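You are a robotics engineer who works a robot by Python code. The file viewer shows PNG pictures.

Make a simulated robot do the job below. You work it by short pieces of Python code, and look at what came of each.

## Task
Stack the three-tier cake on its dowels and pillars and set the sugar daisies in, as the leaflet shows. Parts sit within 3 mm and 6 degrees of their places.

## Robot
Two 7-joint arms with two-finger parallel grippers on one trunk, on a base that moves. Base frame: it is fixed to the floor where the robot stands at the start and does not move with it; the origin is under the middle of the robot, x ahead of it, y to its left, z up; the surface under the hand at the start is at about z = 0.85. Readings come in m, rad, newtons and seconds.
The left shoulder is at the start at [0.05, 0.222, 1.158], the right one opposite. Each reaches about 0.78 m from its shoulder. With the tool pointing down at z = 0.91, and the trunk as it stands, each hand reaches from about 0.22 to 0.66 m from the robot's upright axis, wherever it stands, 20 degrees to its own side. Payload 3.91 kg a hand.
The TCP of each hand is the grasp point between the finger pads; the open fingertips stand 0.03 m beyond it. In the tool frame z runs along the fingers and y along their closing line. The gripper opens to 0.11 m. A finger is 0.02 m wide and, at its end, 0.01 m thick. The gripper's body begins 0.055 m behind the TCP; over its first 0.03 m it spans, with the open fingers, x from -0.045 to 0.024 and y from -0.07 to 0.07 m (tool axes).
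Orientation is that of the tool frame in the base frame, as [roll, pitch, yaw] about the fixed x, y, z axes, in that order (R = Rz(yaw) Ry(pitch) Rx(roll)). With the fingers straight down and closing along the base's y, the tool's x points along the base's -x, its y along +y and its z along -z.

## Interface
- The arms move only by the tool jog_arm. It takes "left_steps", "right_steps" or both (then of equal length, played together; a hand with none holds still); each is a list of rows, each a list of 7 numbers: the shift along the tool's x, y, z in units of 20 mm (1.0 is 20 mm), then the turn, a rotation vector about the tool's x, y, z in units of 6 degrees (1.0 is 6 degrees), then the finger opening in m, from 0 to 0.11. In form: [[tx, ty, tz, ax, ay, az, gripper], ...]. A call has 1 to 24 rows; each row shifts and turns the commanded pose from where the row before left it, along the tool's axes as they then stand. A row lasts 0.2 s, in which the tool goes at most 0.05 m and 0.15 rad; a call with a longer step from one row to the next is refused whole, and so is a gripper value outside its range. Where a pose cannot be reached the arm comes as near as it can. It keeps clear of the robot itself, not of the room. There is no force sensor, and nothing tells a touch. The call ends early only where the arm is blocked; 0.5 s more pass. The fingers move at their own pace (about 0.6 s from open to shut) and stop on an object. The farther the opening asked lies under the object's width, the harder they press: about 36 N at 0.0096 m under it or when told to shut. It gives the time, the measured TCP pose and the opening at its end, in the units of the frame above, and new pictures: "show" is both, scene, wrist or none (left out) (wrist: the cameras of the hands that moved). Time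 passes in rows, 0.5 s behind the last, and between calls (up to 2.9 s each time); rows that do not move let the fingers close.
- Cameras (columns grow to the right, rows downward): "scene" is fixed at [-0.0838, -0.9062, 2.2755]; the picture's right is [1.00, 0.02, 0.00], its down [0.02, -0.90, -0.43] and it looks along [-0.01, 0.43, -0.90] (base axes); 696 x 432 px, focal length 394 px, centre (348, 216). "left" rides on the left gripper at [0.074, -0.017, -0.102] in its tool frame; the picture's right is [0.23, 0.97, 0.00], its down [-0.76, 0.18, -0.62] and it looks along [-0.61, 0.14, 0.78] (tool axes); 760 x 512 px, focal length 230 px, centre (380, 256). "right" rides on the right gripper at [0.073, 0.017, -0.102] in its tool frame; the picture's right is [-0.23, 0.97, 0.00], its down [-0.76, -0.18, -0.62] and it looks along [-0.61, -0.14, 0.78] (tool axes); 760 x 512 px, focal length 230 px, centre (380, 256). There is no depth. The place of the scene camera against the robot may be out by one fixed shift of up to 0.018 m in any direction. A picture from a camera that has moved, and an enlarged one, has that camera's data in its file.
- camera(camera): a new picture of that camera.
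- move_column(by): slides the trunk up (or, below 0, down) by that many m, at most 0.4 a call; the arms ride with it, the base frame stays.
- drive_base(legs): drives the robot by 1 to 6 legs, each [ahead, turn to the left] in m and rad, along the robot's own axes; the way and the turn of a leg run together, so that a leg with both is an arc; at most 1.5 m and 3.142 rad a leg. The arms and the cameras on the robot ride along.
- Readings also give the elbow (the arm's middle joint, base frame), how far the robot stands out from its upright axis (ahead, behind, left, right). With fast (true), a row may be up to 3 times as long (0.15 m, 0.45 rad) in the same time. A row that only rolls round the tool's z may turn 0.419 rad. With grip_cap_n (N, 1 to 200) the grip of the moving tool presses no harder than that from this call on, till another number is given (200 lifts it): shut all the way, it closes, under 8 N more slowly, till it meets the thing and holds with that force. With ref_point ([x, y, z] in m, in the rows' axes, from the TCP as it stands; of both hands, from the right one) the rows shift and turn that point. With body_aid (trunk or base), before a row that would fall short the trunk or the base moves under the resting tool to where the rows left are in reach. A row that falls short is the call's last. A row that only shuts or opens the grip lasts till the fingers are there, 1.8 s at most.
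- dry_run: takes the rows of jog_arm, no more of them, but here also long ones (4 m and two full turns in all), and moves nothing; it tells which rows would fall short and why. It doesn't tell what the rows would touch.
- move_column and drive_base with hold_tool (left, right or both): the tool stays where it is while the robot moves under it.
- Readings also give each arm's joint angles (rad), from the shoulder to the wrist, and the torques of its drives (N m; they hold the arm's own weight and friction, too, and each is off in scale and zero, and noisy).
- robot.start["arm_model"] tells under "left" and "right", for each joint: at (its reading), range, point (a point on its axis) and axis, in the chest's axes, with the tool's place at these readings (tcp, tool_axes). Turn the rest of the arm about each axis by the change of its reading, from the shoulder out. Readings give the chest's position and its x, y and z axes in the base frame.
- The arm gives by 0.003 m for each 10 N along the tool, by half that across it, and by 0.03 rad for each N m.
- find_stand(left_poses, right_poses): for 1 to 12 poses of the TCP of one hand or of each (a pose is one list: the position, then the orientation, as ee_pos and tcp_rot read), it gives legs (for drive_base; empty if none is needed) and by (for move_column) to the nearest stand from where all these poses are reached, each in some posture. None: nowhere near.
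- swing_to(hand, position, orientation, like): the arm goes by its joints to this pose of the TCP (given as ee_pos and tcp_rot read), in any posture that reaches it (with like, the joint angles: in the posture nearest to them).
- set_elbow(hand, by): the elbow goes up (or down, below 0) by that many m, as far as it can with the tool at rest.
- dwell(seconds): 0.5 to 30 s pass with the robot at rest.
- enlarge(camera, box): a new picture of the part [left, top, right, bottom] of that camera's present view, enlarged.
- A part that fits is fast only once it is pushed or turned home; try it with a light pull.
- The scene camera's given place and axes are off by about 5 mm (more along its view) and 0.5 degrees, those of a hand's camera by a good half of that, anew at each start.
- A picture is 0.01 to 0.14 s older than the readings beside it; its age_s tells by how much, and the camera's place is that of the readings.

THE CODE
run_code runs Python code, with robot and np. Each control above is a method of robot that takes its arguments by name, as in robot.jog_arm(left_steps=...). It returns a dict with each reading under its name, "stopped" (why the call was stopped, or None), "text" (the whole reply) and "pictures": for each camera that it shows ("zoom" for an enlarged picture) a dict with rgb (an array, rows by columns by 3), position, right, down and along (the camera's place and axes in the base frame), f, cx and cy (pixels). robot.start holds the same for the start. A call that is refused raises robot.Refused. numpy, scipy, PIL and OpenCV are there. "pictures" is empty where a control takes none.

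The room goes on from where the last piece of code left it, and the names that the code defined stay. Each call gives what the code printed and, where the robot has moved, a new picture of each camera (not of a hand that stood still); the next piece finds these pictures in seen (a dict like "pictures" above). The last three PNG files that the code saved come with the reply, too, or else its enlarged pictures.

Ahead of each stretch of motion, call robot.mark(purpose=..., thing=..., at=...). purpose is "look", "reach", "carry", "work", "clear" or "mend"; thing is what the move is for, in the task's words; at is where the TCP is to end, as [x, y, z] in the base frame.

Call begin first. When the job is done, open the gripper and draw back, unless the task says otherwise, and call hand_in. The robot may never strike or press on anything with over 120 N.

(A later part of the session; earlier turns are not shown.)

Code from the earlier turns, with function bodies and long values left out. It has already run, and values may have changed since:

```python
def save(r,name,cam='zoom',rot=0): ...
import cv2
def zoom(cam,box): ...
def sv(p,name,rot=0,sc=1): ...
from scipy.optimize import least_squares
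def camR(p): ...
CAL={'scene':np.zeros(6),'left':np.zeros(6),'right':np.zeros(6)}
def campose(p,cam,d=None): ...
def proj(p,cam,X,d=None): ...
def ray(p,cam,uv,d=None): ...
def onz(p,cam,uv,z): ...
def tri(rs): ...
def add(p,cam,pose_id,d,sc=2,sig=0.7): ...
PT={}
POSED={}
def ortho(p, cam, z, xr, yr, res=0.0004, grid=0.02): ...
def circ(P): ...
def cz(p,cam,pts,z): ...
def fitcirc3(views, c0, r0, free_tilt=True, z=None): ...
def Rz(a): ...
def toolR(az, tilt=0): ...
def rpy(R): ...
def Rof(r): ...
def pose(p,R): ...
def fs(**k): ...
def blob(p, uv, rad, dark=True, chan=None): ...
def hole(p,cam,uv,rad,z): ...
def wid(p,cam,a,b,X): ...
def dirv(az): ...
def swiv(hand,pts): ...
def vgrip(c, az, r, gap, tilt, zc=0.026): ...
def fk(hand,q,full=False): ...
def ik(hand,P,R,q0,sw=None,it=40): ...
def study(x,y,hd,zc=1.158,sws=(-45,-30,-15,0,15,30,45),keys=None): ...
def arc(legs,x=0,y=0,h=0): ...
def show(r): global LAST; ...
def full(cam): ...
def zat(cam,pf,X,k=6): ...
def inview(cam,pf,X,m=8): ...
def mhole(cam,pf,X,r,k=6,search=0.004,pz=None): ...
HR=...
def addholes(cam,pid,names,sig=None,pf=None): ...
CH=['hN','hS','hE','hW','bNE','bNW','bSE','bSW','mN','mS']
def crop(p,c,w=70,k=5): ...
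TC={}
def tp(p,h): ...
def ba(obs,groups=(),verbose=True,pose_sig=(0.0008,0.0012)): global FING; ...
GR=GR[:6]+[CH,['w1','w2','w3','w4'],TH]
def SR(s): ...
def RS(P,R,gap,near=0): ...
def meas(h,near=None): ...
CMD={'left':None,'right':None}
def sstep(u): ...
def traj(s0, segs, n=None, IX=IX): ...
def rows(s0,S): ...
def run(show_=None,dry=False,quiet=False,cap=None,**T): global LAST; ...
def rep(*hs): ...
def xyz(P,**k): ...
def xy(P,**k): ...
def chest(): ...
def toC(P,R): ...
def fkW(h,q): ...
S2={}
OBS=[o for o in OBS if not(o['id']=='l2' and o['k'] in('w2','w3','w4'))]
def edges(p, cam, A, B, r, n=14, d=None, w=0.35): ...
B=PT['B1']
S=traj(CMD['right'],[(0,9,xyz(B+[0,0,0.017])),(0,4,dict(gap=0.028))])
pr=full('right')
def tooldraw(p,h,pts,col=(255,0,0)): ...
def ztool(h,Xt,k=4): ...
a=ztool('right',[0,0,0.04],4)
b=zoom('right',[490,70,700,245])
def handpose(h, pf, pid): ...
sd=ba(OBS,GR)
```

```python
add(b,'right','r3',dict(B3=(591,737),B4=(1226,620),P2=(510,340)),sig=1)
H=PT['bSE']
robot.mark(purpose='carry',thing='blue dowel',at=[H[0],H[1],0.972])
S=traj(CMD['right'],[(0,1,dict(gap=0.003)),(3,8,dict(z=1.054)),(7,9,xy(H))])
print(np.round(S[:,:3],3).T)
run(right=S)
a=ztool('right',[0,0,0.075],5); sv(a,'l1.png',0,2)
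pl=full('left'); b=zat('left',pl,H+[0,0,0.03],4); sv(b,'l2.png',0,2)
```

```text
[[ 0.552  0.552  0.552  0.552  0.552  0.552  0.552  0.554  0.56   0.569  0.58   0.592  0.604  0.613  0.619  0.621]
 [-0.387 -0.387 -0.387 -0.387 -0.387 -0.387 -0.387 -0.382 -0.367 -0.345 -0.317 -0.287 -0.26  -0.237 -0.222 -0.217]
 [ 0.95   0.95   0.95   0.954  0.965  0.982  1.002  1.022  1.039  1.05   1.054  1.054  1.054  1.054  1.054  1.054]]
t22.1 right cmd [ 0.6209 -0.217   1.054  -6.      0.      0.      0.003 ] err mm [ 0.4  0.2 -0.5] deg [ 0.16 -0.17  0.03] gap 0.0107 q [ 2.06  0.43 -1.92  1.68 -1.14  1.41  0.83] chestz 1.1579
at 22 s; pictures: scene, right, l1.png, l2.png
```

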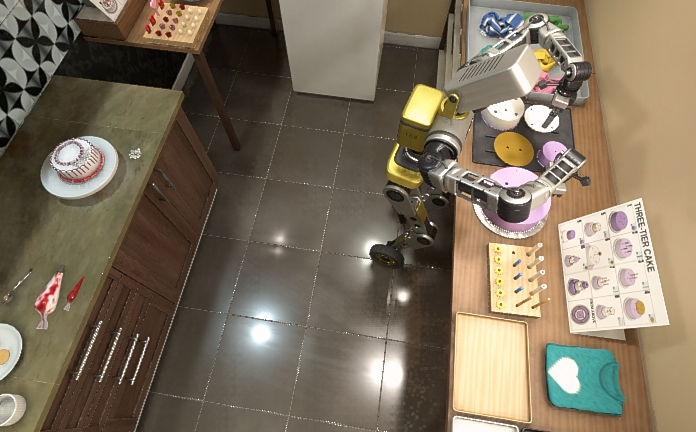

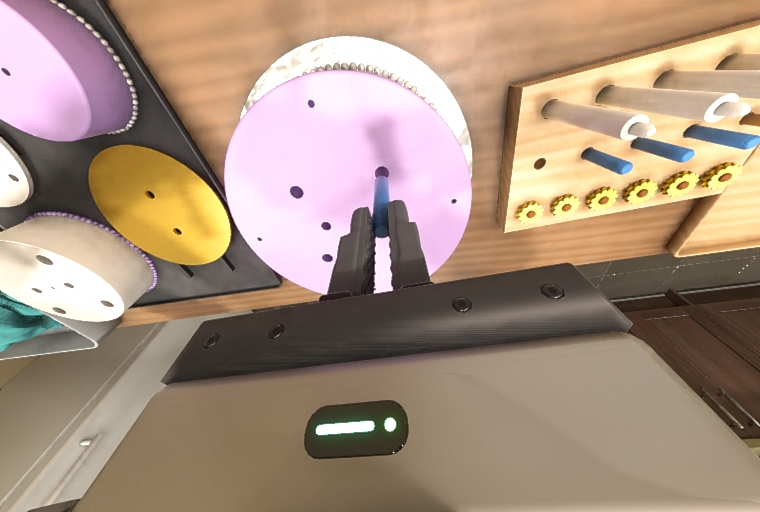

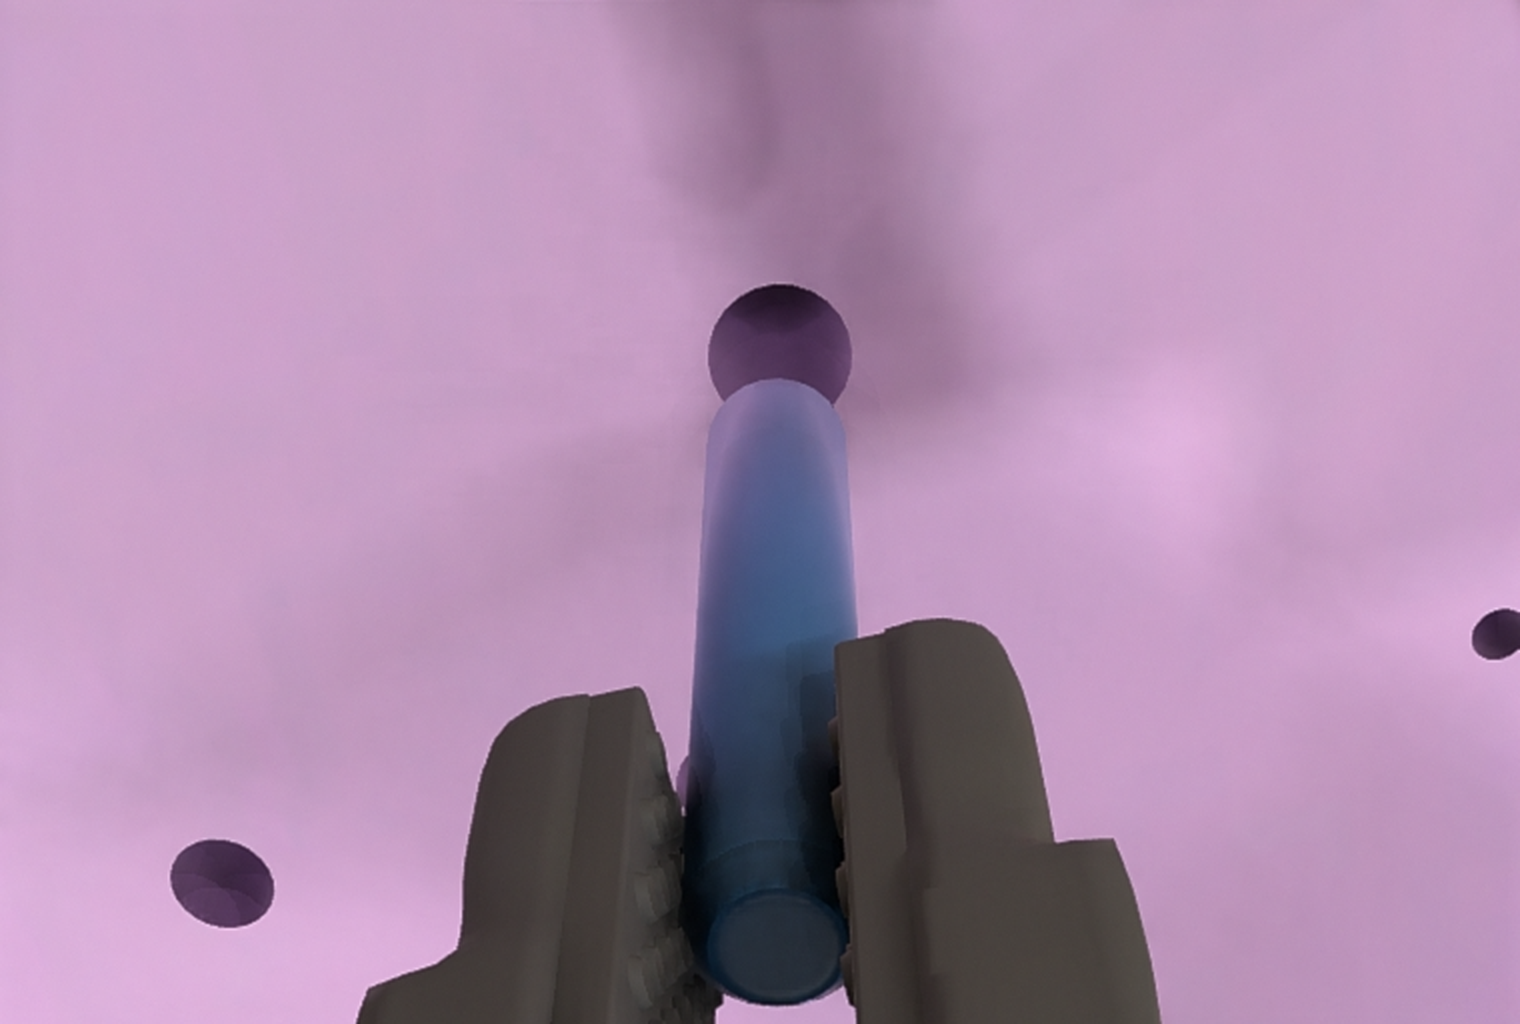

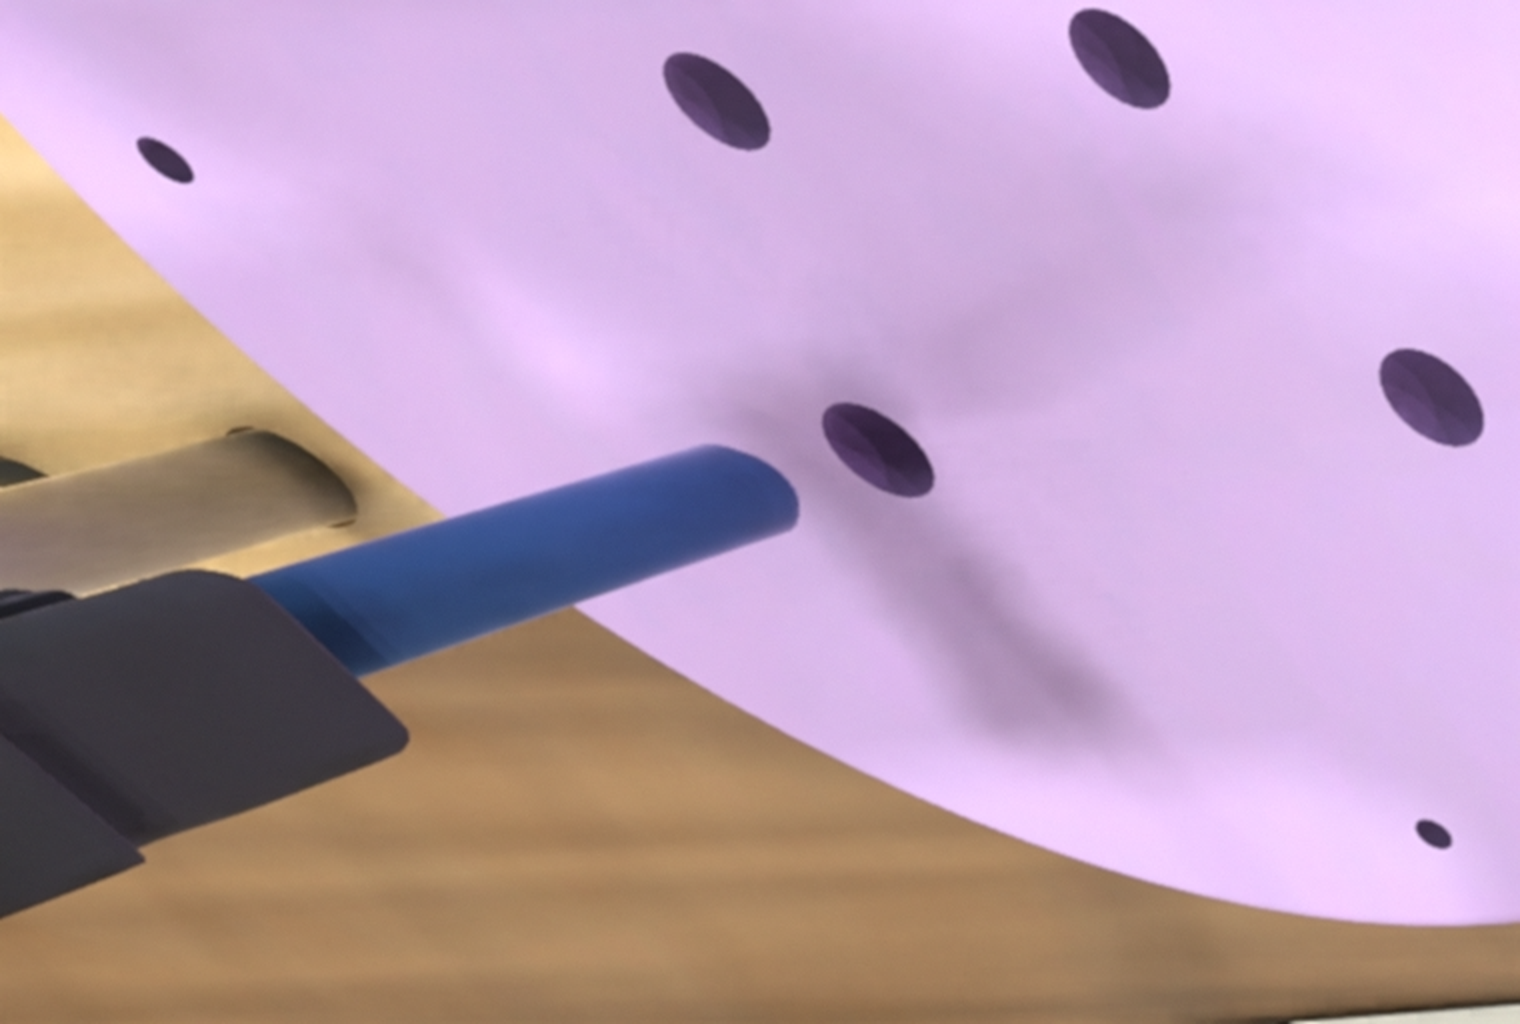

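```python
def resect(cam,pf,names,verbose=False,pid=None,zk=6):
    L=[]
    for k in names:
        if not inview(cam,pf,PT[k],10): continue
        try: p,uv,Xc,rr,e=mhole(cam,pf,PT[k],HR[k],k=zk,search=0.003)
        except Exception: continue
        if abs(rr-HR[k])<0.0005 and e<0.0003+(0.0002 if cam=='scene' else 0): L.append((k,p,uv))
    pri=np.array([.0008]*3+[.0012]*3) if cam!='scene' else np.array([.0003]*3+[.0002]*3)
    def res(x): return np.r_[np.ravel([(proj(p,cam,PT[k],CAL[cam]+x)-uv)/0.5 for k,p,uv in L]),x/pri]
    s=least_squares(res,np.zeros(6),x_scale=0.001,loss='soft_l1',f_scale=2)
    if verbose: print(cam,[k for k,_,_ in L],'d',s.x*1e3,'rms %.2f'%np.sqrt((s.fun[:-6]**2).mean() if L else 0))
    if pid:
        for k,p,uv in L: OBS.append(dict(p=p,cam=cam,id=pid,k=k,uv=uv,sig=0.5))
        POSED[pid]=s.x
    return CAL[cam]+s.x
def fitrod(views,A,B,r,zref,draw=True):
    # views: (p,cam,d,(u0,u1)) ; A bottom guess, B top guess
    x=np.r_[A[:2],0,0,r]; 
    for w in (0.6,0.25):
        D=[]
        ax=lambda x,z: np.r_[x[:2]+x[2:4]*(z-zref),z]
        for p,cam,d,(u0,u1) in views:
            E=edges(p,cam,ax(x,A[2]+(B[2]-A[2])*u0),ax(x,A[2]+(B[2]-A[2])*u1),r,n=20,d=d,w=w)
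            for e in E:
                for uv in e: D.append((*ray(p,cam,uv,d),len(D),p,uv))
        O=np.array([d_[0] for d_ in D]); V=np.array([d_[1] for d_ in D])
        def res(x):
            n=np.cross(V,np.r_[x[2:4],1]); n/=np.linalg.norm(n,axis=1)[:,None]
            return np.r_[(np.abs(((np.r_[x[:2],zref]-O)*n).sum(1))-x[4])/0.00005,x[2:4]/0.01,(x[4]-r)/0.00005]
        s=least_squares(res,x,loss='cauchy',f_scale=1.5,x_scale=0.001); x=s.x
    print('rod n',len(D),'inl',(np.abs(s.fun[:-3])<3).sum(),'r %.2f'%(x[4]*1e3),'tilt deg',np.round(np.degrees(x[2:4]),2))
    return x
pr=full('right'); dR=resect('right',pr,[k for k in CH if k not in('bSE',)],True,'r4'); dL=resect('left',pl,CH,True)
A=np.r_[H[:2]-[0.001,0],0.957]; Bt=A+[0,0,0.067]
x=fitrod([(a,'right',dR,(0.08,0.8)),(b,'left',dL,(0.08,0.8))],A,Bt,0.006,0.957); print('tip offset mm',(x[:2]-H[:2])*1e3)
x1=fitrod([(a,'right',dR,(0.08,0.8))],A,Bt,0.006,0.957); print('right only',(x1[:2]-H[:2])*1e3)
print((handpose('right',pr,'r4')-CMD['right'])[:6]*[1e3,1e3,1e3,1,1,1])
```

```text
right ['hN', 'hS', 'hE', 'bNE', 'bNW', 'mN'] d [-0.9802 -0.945   0.5354  0.2417 -0.2769 -0.4028] rms 0.24
left ['hN', 'hS', 'hE', 'bNE', 'bNW', 'bSE', 'bSW', 'mN', 'mS'] d [ 0.551  -0.3038  0.3558 -0.442   0.1612  0.2678] rms 0.23
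rod n 80 inl 64 r 5.84 tilt deg [-0.02  0.45]
tip offset mm [-0.4314  0.6693]
rod n 40 inl 33 r 5.99 tilt deg [-0.99  0.81]
right only [-0.6025  0.6373]
[ 1.3853  0.7968  0.529   0.1936 -0.1766  0.0471]
at 22 s; pictures: 185_zoom.png, 186_zoom.png, 187_zoom.png
```

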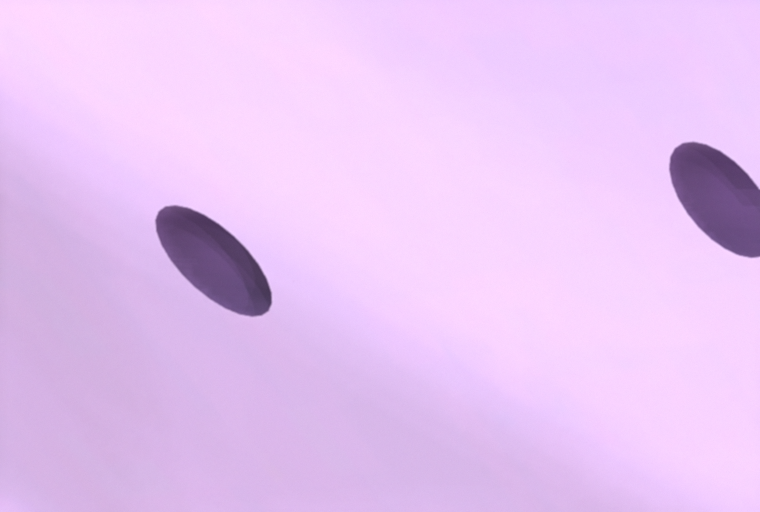

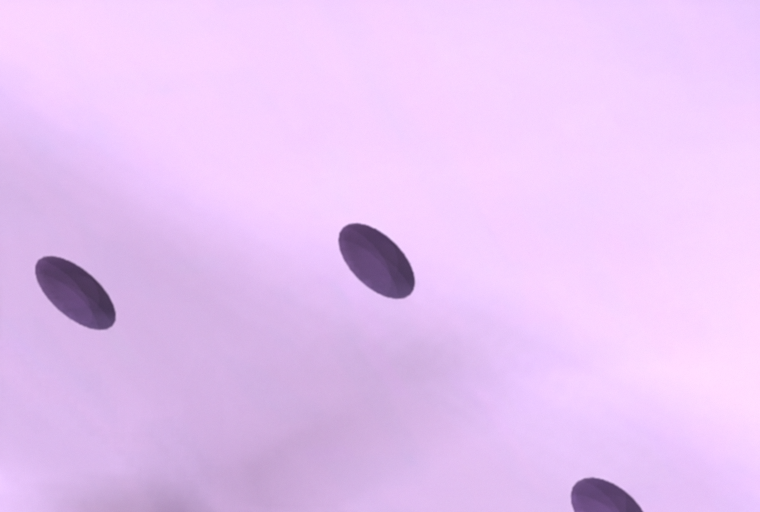

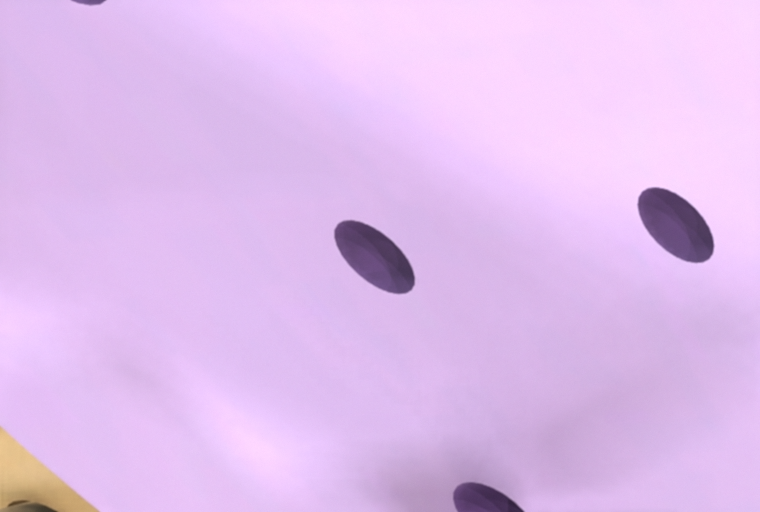

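```python
c=CMD['right']
S=traj(c,[(0,2,dict(x=c[0]+0.0004,y=c[1]-0.0009)),(0,12,dict(z=0.9728)),(13,1,dict(gap=0.022))],n=15)
run(right=S)
a=ztool('right',[0,0,0.03],4); sv(a,'l1.png',0,1)
pl=full('left'); b=zat('left',pl,H+[0,0,0.01],4); sv(b,'l2.png',0,1)
```

```text
t25.2 right cmd [ 0.6213 -0.2179  0.9728 -6.      0.      0.      0.022 ] err mm [-0.6  1.  -0.5] deg [ 0.16 -0.17  0.03] gap 0.0219 q [ 1.94  0.42 -2.02  1.72 -1.26  1.25  0.88] chestz 1.157
at 25 s; pictures: scene, right, l1.png, l2.png
```

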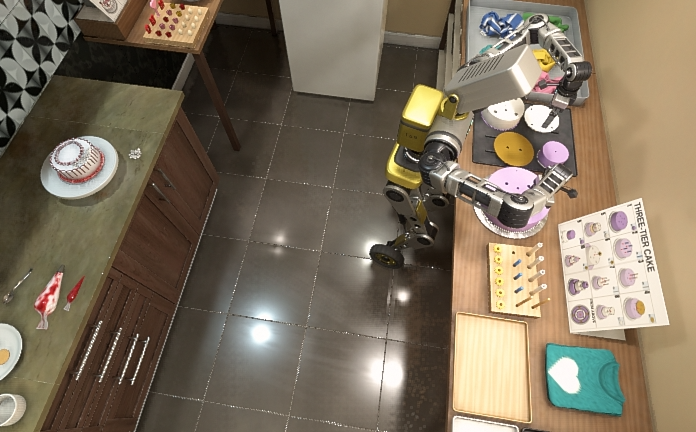

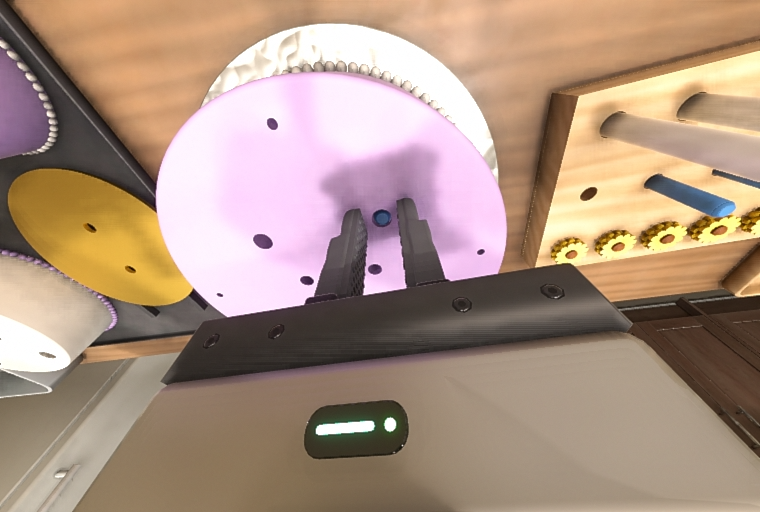

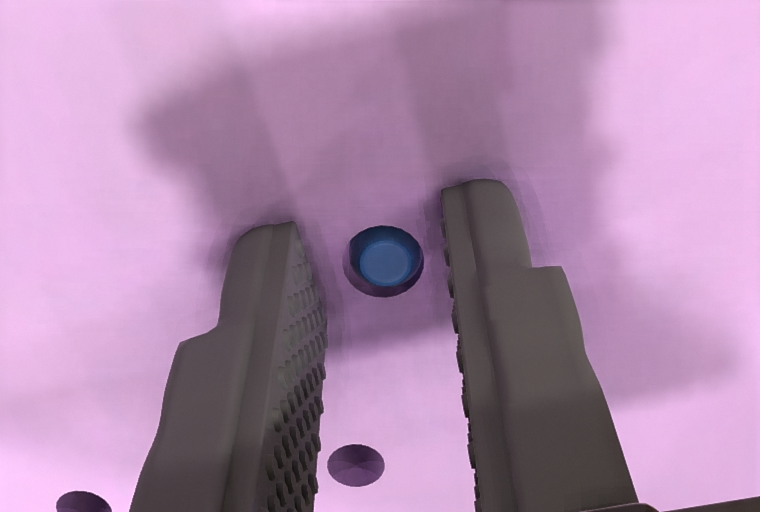

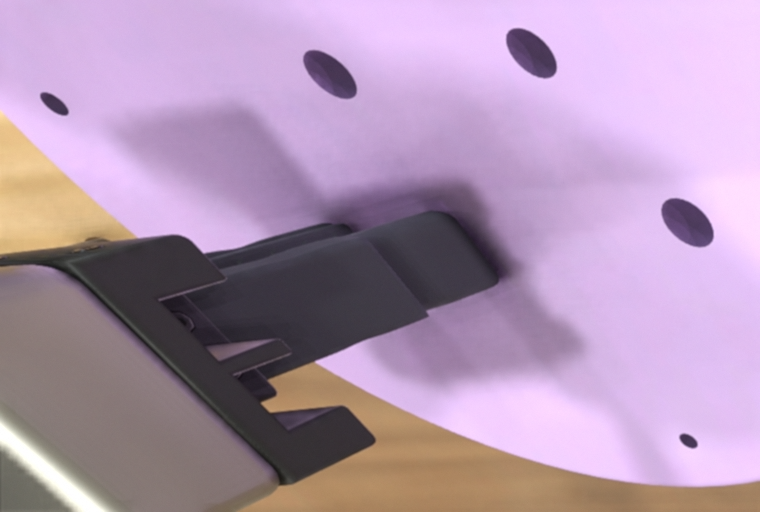

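```python
def check_rod(H,zb,L,r,names,uL=(0.08,0.8),uR=(0.08,0.8),kR=5,pid=None,useL=True):
    pr=full('right'); pl=full('left'); A=np.r_[H[:2],zb]; Bt=A+[0,0,L]
    a=zat('right',pr,A+[0,0,L*0.4],kR); b=zat('left',pl,A+[0,0,L*0.3],4 if L<0.08 else 2.5)
    dR=resect('right',pr,names,True,pid); dL=resect('left',pl,names,True)
    x=fitrod([(a,'right',dR,uR)]+([(b,'left',dL,uL)] if useL else []),A,Bt,r,zb)
    ims=[]
    for p,cam,d in ((a,'right',dR),(b,'left',dL)):
        im=p['rgb'].copy()
        for z in (zb+0.002,zb+L*0.5,zb+L):
            for u in proj(p,cam,np.array([np.r_[x[:2]+x[2:4]*(z-zb),z]+r*dirv(t) for t in range(0,360,30)]),d): cv2.circle(im,tuple(np.round((u-.5)*16).astype(int).tolist()),14,(255,0,0),-1,cv2.LINE_AA,4)
        for u in proj(p,cam,np.array([H+(r+0.0005)*dirv(t) for t in range(0,360,30)]),d): cv2.circle(im,tuple(np.round((u-.5)*16).astype(int).tolist()),14,(0,255,0),-1,cv2.LINE_AA,4)
        ims.append(im)
    sv(np.hstack(ims),'l1.png'); off=x[:2]-H[:2]; print('tip offset mm',off*1e3)
    return off,x[2:4]
def fetch_blue(k,hk,zg=0.9505,nr=11):
    B=PT[k]; H=PT[hk]
    robot.mark(purpose='reach',thing='blue dowel',at=[B[0],B[1],zg])
    S=traj(CMD['right'],[(0,4,dict(z=0.995)),(1,nr,xy(B)),(2,2,dict(gap=0.028)),(nr-2,6,dict(z=zg)),(nr+5,1,dict(gap=0.003))])
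    run(right=S)
    robot.mark(purpose='carry',thing='blue dowel',at=[H[0],H[1],0.973])
    n=int(6+np.linalg.norm(H-B)/0.05)
    S=traj(CMD['right'],[(0,7,dict(z=zg+0.1035)),(3,n,xy(H+[0.0004,-0.0007,0]))])
    run(right=S)
fetch_blue('B2','bSW')
off,tl=check_rod(PT['bSW'],0.957,0.066,0.006,[k for k in CH if k not in('bSE',)],pid='r5')
```

```text
t29.2 right cmd [ 0.5464 -0.4368  0.9505 -6.      0.      0.      0.003 ] err mm [ 0.   0.8 -0.3] deg [ 0.16 -0.17 -0.03] gap 0.0104 q [ 1.96  0.98 -2.15  1.72 -1.39  1.3   0.34] chestz 1.157
t32.2 right cmd [ 0.5369 -0.2078  1.054  -6.      0.      0.      0.003 ] err mm [ 0.5  0.5 -0.2] deg [ 0.1  -0.11  0.03] gap 0.0104 q [ 2.18  0.59 -1.94  2.04 -1.12  1.35  1.01] chestz 1.1563
right ['hN', 'hS', 'bNE', 'bNW', 'mN', 'mS'] d [ 0.1067 -0.3055 -0.1031 -0.2313  0.4943 -0.2542] rms 0.32
left ['hN', 'hS', 'hE', 'bNE', 'bNW', 'bSW', 'mN', 'mS'] d [ 0.5048 -0.3257  0.3784 -0.515   0.2     0.3114] rms 0.20
rod n 44 inl 35 r 5.97 tilt deg [-0.69  0.65]
tip offset mm [ 1.7865 -0.33  ]
at 32 s; pictures: scene, right, l1.png
```

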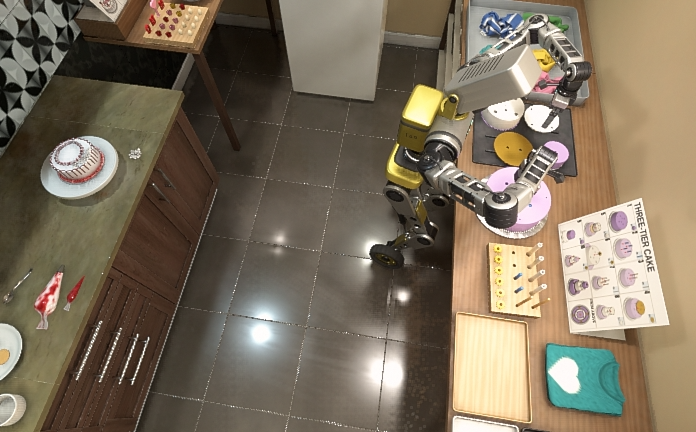

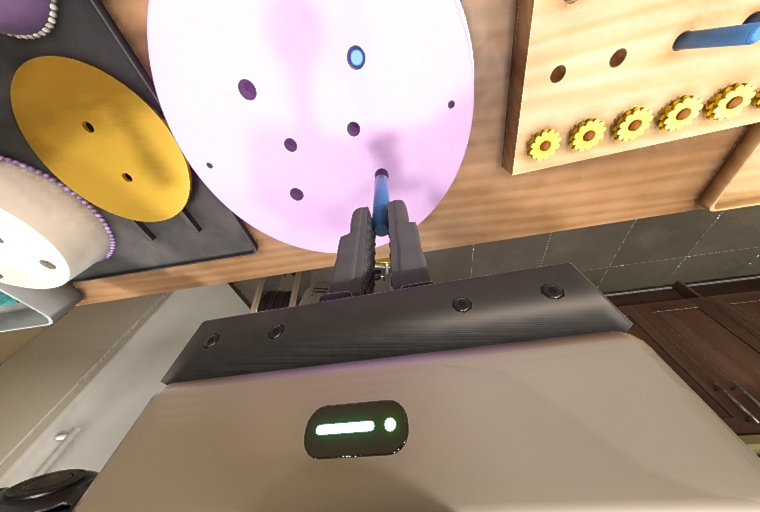

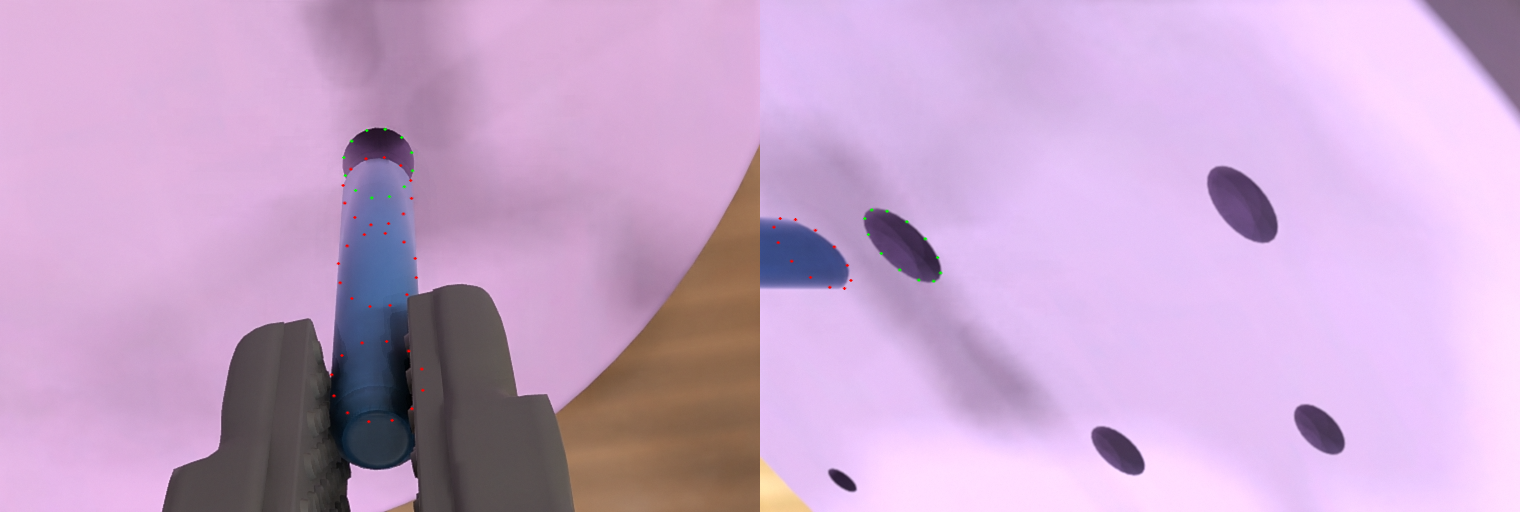

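```python
def insert(off,zend,gap,n=12,extra={}):
    c=CMD['right']
    S=traj(c,[(0,2,dict(x=c[0]-off[0],y=c[1]-off[1],**extra)),(0,n,dict(z=zend)),(n,1,dict(gap=gap))])
    run(right=S)
insert(off+tl*0.015,0.9728,0.022)
a=ztool('right',[0,0,0.03],4); sv(a,'l1.png',0,1)
```

```text
t35.1 right cmd [ 0.5353 -0.2077  0.9728 -6.      0.      0.      0.022 ] err mm [-1.7 -0.3 -0.3] deg [ 0.1  -0.11  0.03] gap 0.0214 q [ 2.04  0.56 -2.07  2.1  -1.33  1.18  1.1 ] chestz 1.1586
at 35 s; pictures: scene, right, l1.png
```

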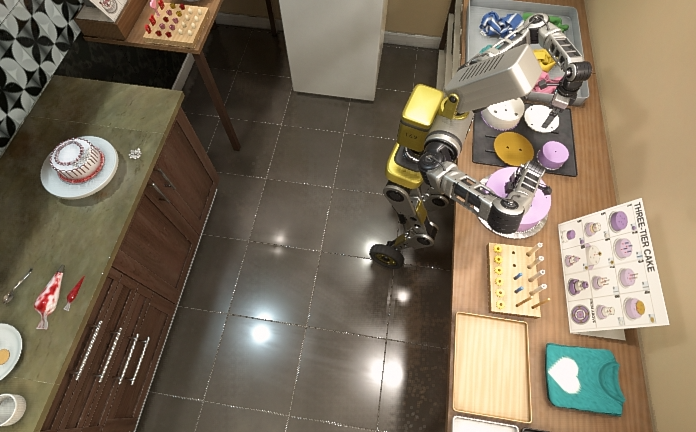

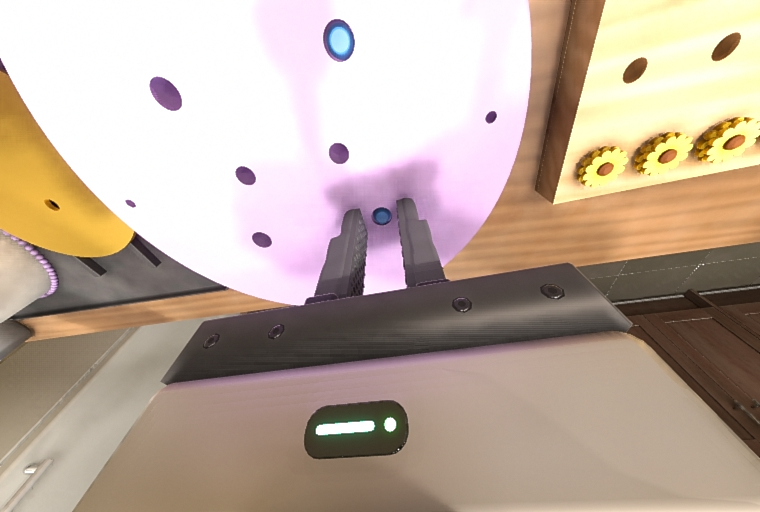

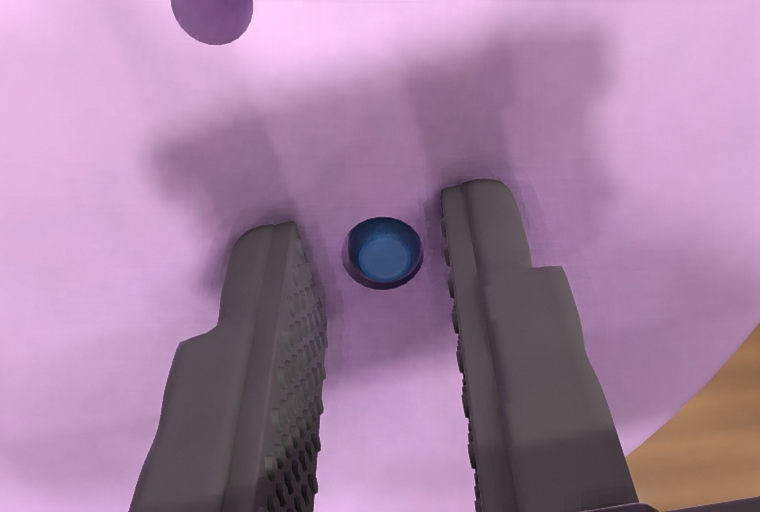

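```python
fetch_blue('B3','bNE',nr=11)
off,tl=check_rod(PT['bNE'],0.957,0.066,0.006,[k for k in CH if k not in('bSE','bSW')],pid='r6')
```

```text
t39.1 right cmd [ 0.5413 -0.4866  0.9505 -6.      0.      0.      0.003 ] err mm [-0.  -0.1 -1.1] deg [ 0.1  -0.11 -0.03] gap 0.0103 q [ 1.94  1.03 -2.14  1.58 -1.38  1.32  0.18] chestz 1.1559
t42.8 right cmd [ 0.6312 -0.1334  1.054  -6.      0.      0.      0.003 ] err mm [ 0.6 -0.9 -0.6] deg [ 0.1  -0.11 -0.03] gap 0.0103 q [ 2.04  0.21 -1.87  1.61 -1.11  1.39  0.98] chestz 1.1584
right ['hN', 'hS', 'hE', 'hW', 'mS'] d [ 0.0023  0.4149 -1.1366  0.1231  1.6937  0.031 ] rms 0.34
left ['hN', 'hS', 'hE', 'bNE', 'bNW', 'mN', 'mS'] d [ 0.5217 -0.2431  0.3835 -0.3512  0.1596  0.3204] rms 0.16
rod n 80 inl 70 r 5.90 tilt deg [-0.02  0.62]
tip offset mm [ 1.2199 -0.823 ]
at 43 s; pictures: scene, right, l1.png
```

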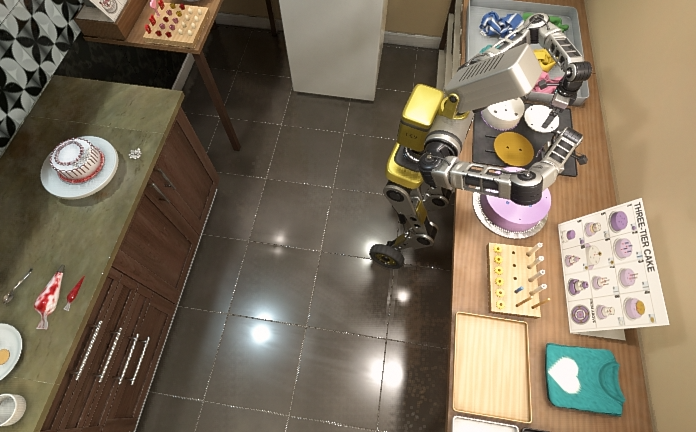

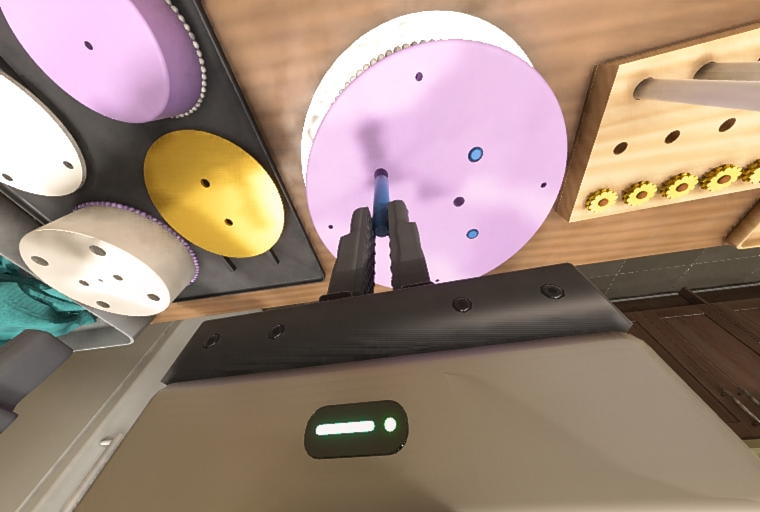

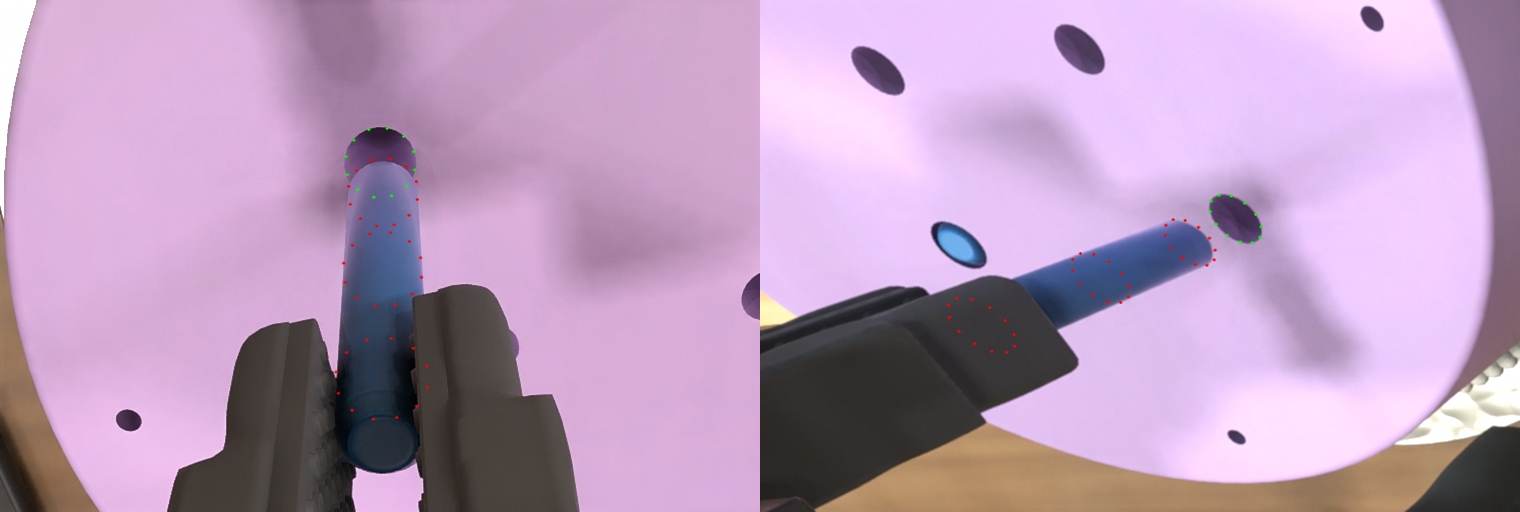

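```python
insert(off+tl*0.015,0.9728,0.022)
a=ztool('right',[0,0,0.03],4); sv(a,'l2.png',0,1)
```

```text
t45.7 right cmd [ 0.63   -0.1327  0.9728 -6.      0.      0.      0.022 ] err mm [ 0.8  0.2 -1.2] deg [ 0.1  -0.11 -0.03] gap 0.0216 q [ 1.93  0.18 -1.98  1.66 -1.23  1.22  1.04] chestz 1.1581
at 46 s; pictures: scene, right, l2.png
```

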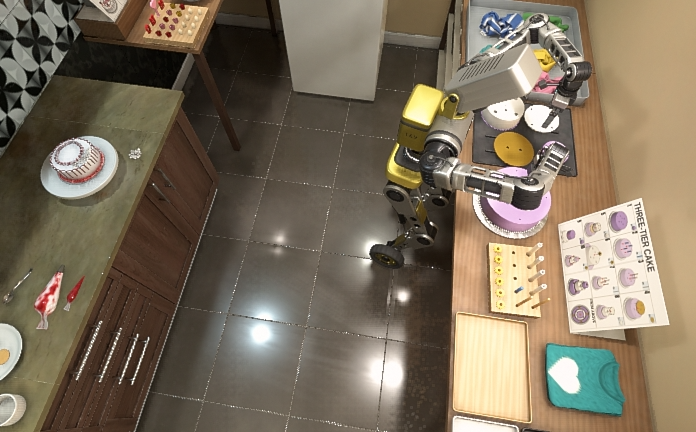

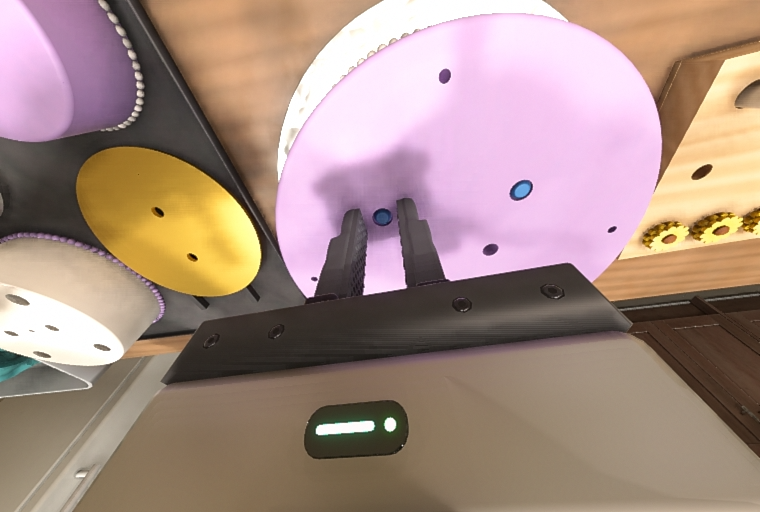

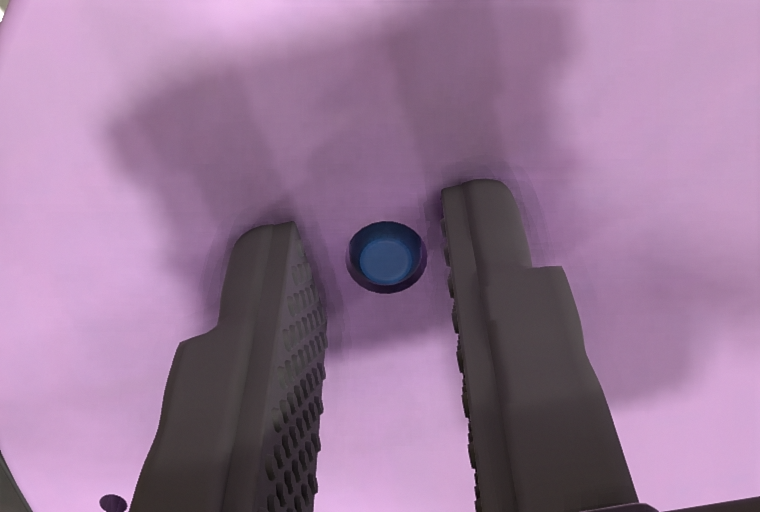

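```python
fetch_blue('B4','bNW',zg=0.9527,nr=14)
off,tl=check_rod(PT['bNW'],0.957,0.068,0.006,['hN','hS','hE','hW','mN','mS','bNW'],pid='r7')
```

```text
t50.1 right cmd [ 0.5362 -0.5364  0.9527 -6.      0.      0.      0.003 ] err mm [ 0.4 -1.7 -0.6] deg [ 0.1  -0.17 -0.03] gap 0.0106 q [ 1.92  1.04 -2.14  1.41 -1.35  1.34 -0.  ] chestz 1.1596
t53.9 right cmd [ 0.5468 -0.1235  1.0562 -6.      0.      0.      0.003 ] err mm [0.2 0.2 0.8] deg [ 0.16 -0.11 -0.03] gap 0.0106 q [ 2.16  0.32 -1.86  1.97 -1.07  1.3   1.19] chestz 1.1573
right ['hN', 'hS', 'hW', 'mS'] d [ 0.0656 -1.074  -2.261   0.4707  1.3099 -0.7498] rms 0.28
left ['hN', 'hS', 'hE', 'mN', 'mS', 'bNW'] d [ 0.6026 -0.2484  0.4543 -0.2325  0.0613  0.2428] rms 0.14
rod n 78 inl 56 r 5.90 tilt deg [ 0.3  -0.31]
tip offset mm [0.7084 0.2923]
at 54 s; pictures: scene, right, l1.png
```

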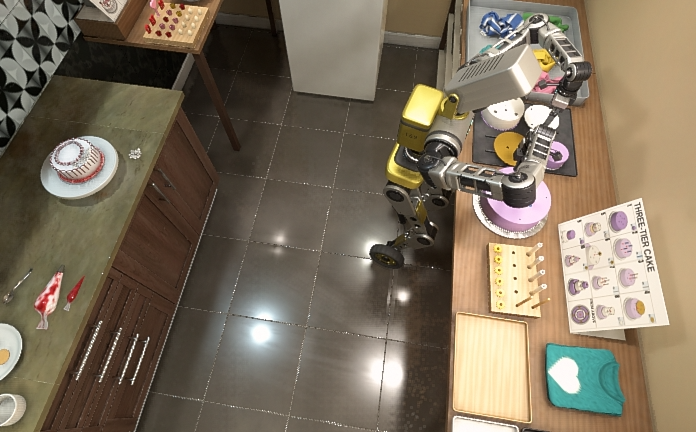

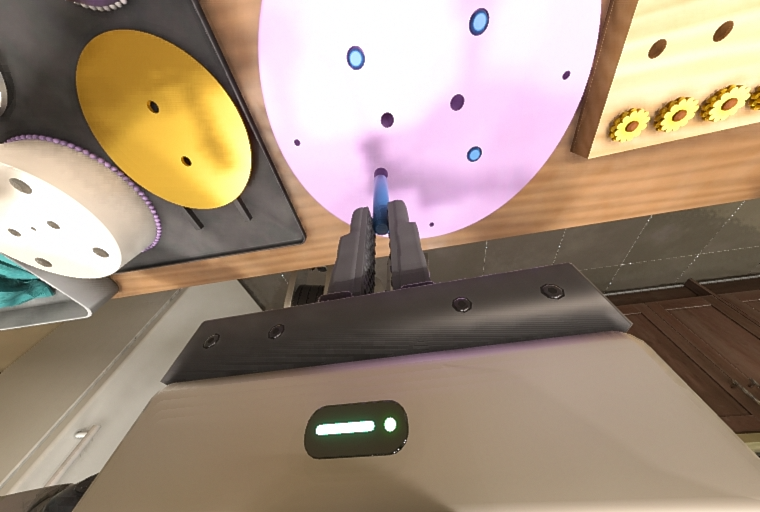

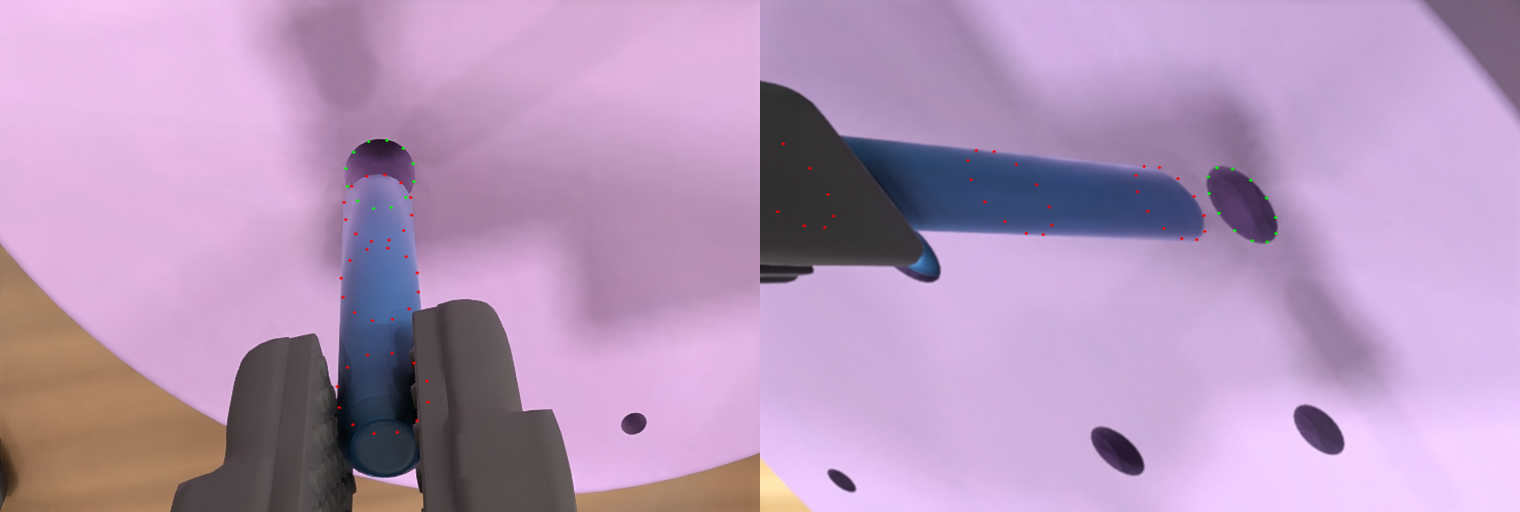

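```python
insert(off+tl*0.015,0.9728,0.022)
a=ztool('right',[0,0,0.03],4); sv(a,'l2.png',0,1)
pl=full('left'); 
```

```text
t56.8 right cmd [ 0.546  -0.1237  0.9728 -6.      0.      0.      0.022 ] err mm [ 1.  -0.6  0.7] deg [ 0.04 -0.23 -0.26] gap 0.0217 q [ 2.02  0.28 -2.    2.02 -1.27  1.14  1.28] chestz 1.1573
at 57 s; pictures: scene, right, l2.png
```

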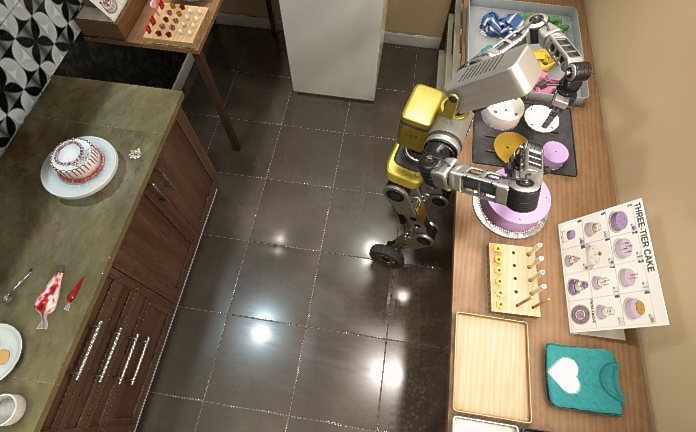

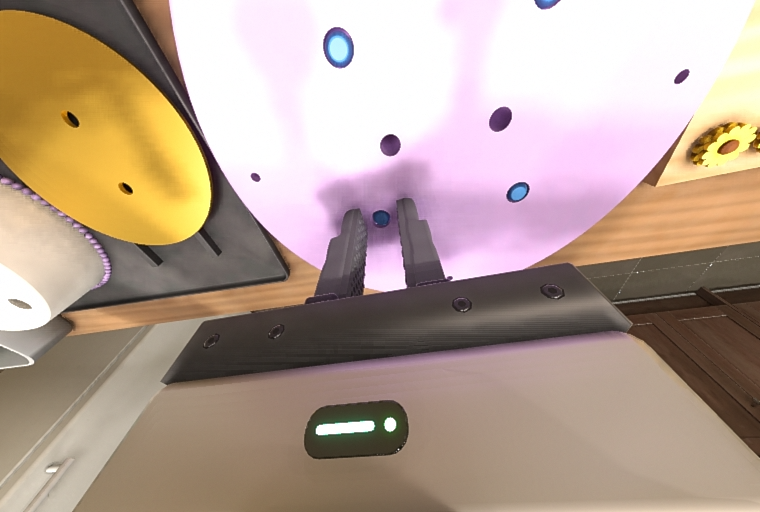

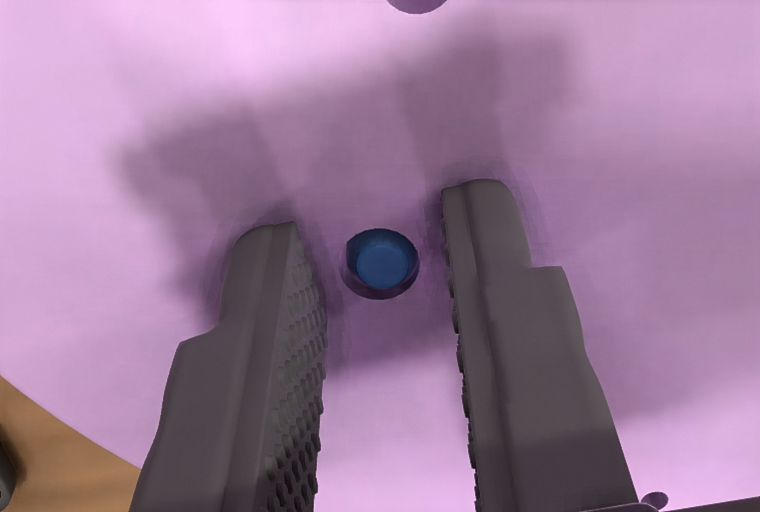

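```python
B=PT['W1']; H=PT['mS']; zg=1.003
robot.mark(purpose='reach',thing='wooden dowel',at=[B[0],B[1],zg])
S=traj(CMD['right'],[(0,7,dict(z=1.052)),(1,15,xy(B-[0.0005,0,0])),(2,2,dict(gap=0.028)),(14,6,dict(z=zg)),(21,1,dict(gap=0.001))])
run(right=S)
robot.mark(purpose='carry',thing='wooden dowel',at=[H[0],H[1],1.013])
S=traj(CMD['right'],[(0,7,dict(z=zg+0.1035)),(3,14,xy(H+[-0.001,-0.0003,0]))])
run(right=S)
off,tl=check_rod(H,0.957,0.118,0.005,['hN','hS','hE','hW','mN','mS'],pid='r8',uL=(0.04,0.85),uR=(0.04,0.85),kR=4.5)
```

```text
t61.6 right cmd [ 0.5307 -0.5862  1.003  -6.      0.      0.      0.001 ] err mm [ 1.6 -1.2 -0.9] deg [-0.02 -0.23 -0.15] gap 0.009 q [ 1.97  1.02 -2.11  1.2  -1.31  1.47 -0.19] chestz 1.16
t65.4 right cmd [ 0.5794 -0.198   1.1065 -6.      0.      0.      0.001 ] err mm [ 0.3 -1.5  0.6] deg [-0.02 -0.11 -0.15] gap 0.009 q [ 2.24  0.46 -1.92  1.8  -1.    1.44  0.9 ] chestz 1.159
right ['hN', 'hS', 'hE', 'mN'] d [ 0.2367  0.3609 -0.1873 -0.0469  0.3044  0.5041] rms 0.30
left ['hN', 'hE', 'mN', 'mS'] d [ 0.5517 -0.2124  0.375  -0.3203  0.2368  0.4239] rms 0.17
rod n 58 inl 55 r 4.93 tilt deg [-0.11  0.04]
tip offset mm [-0.5867 -0.0188]
at 65 s; pictures: scene, right, l1.png
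```

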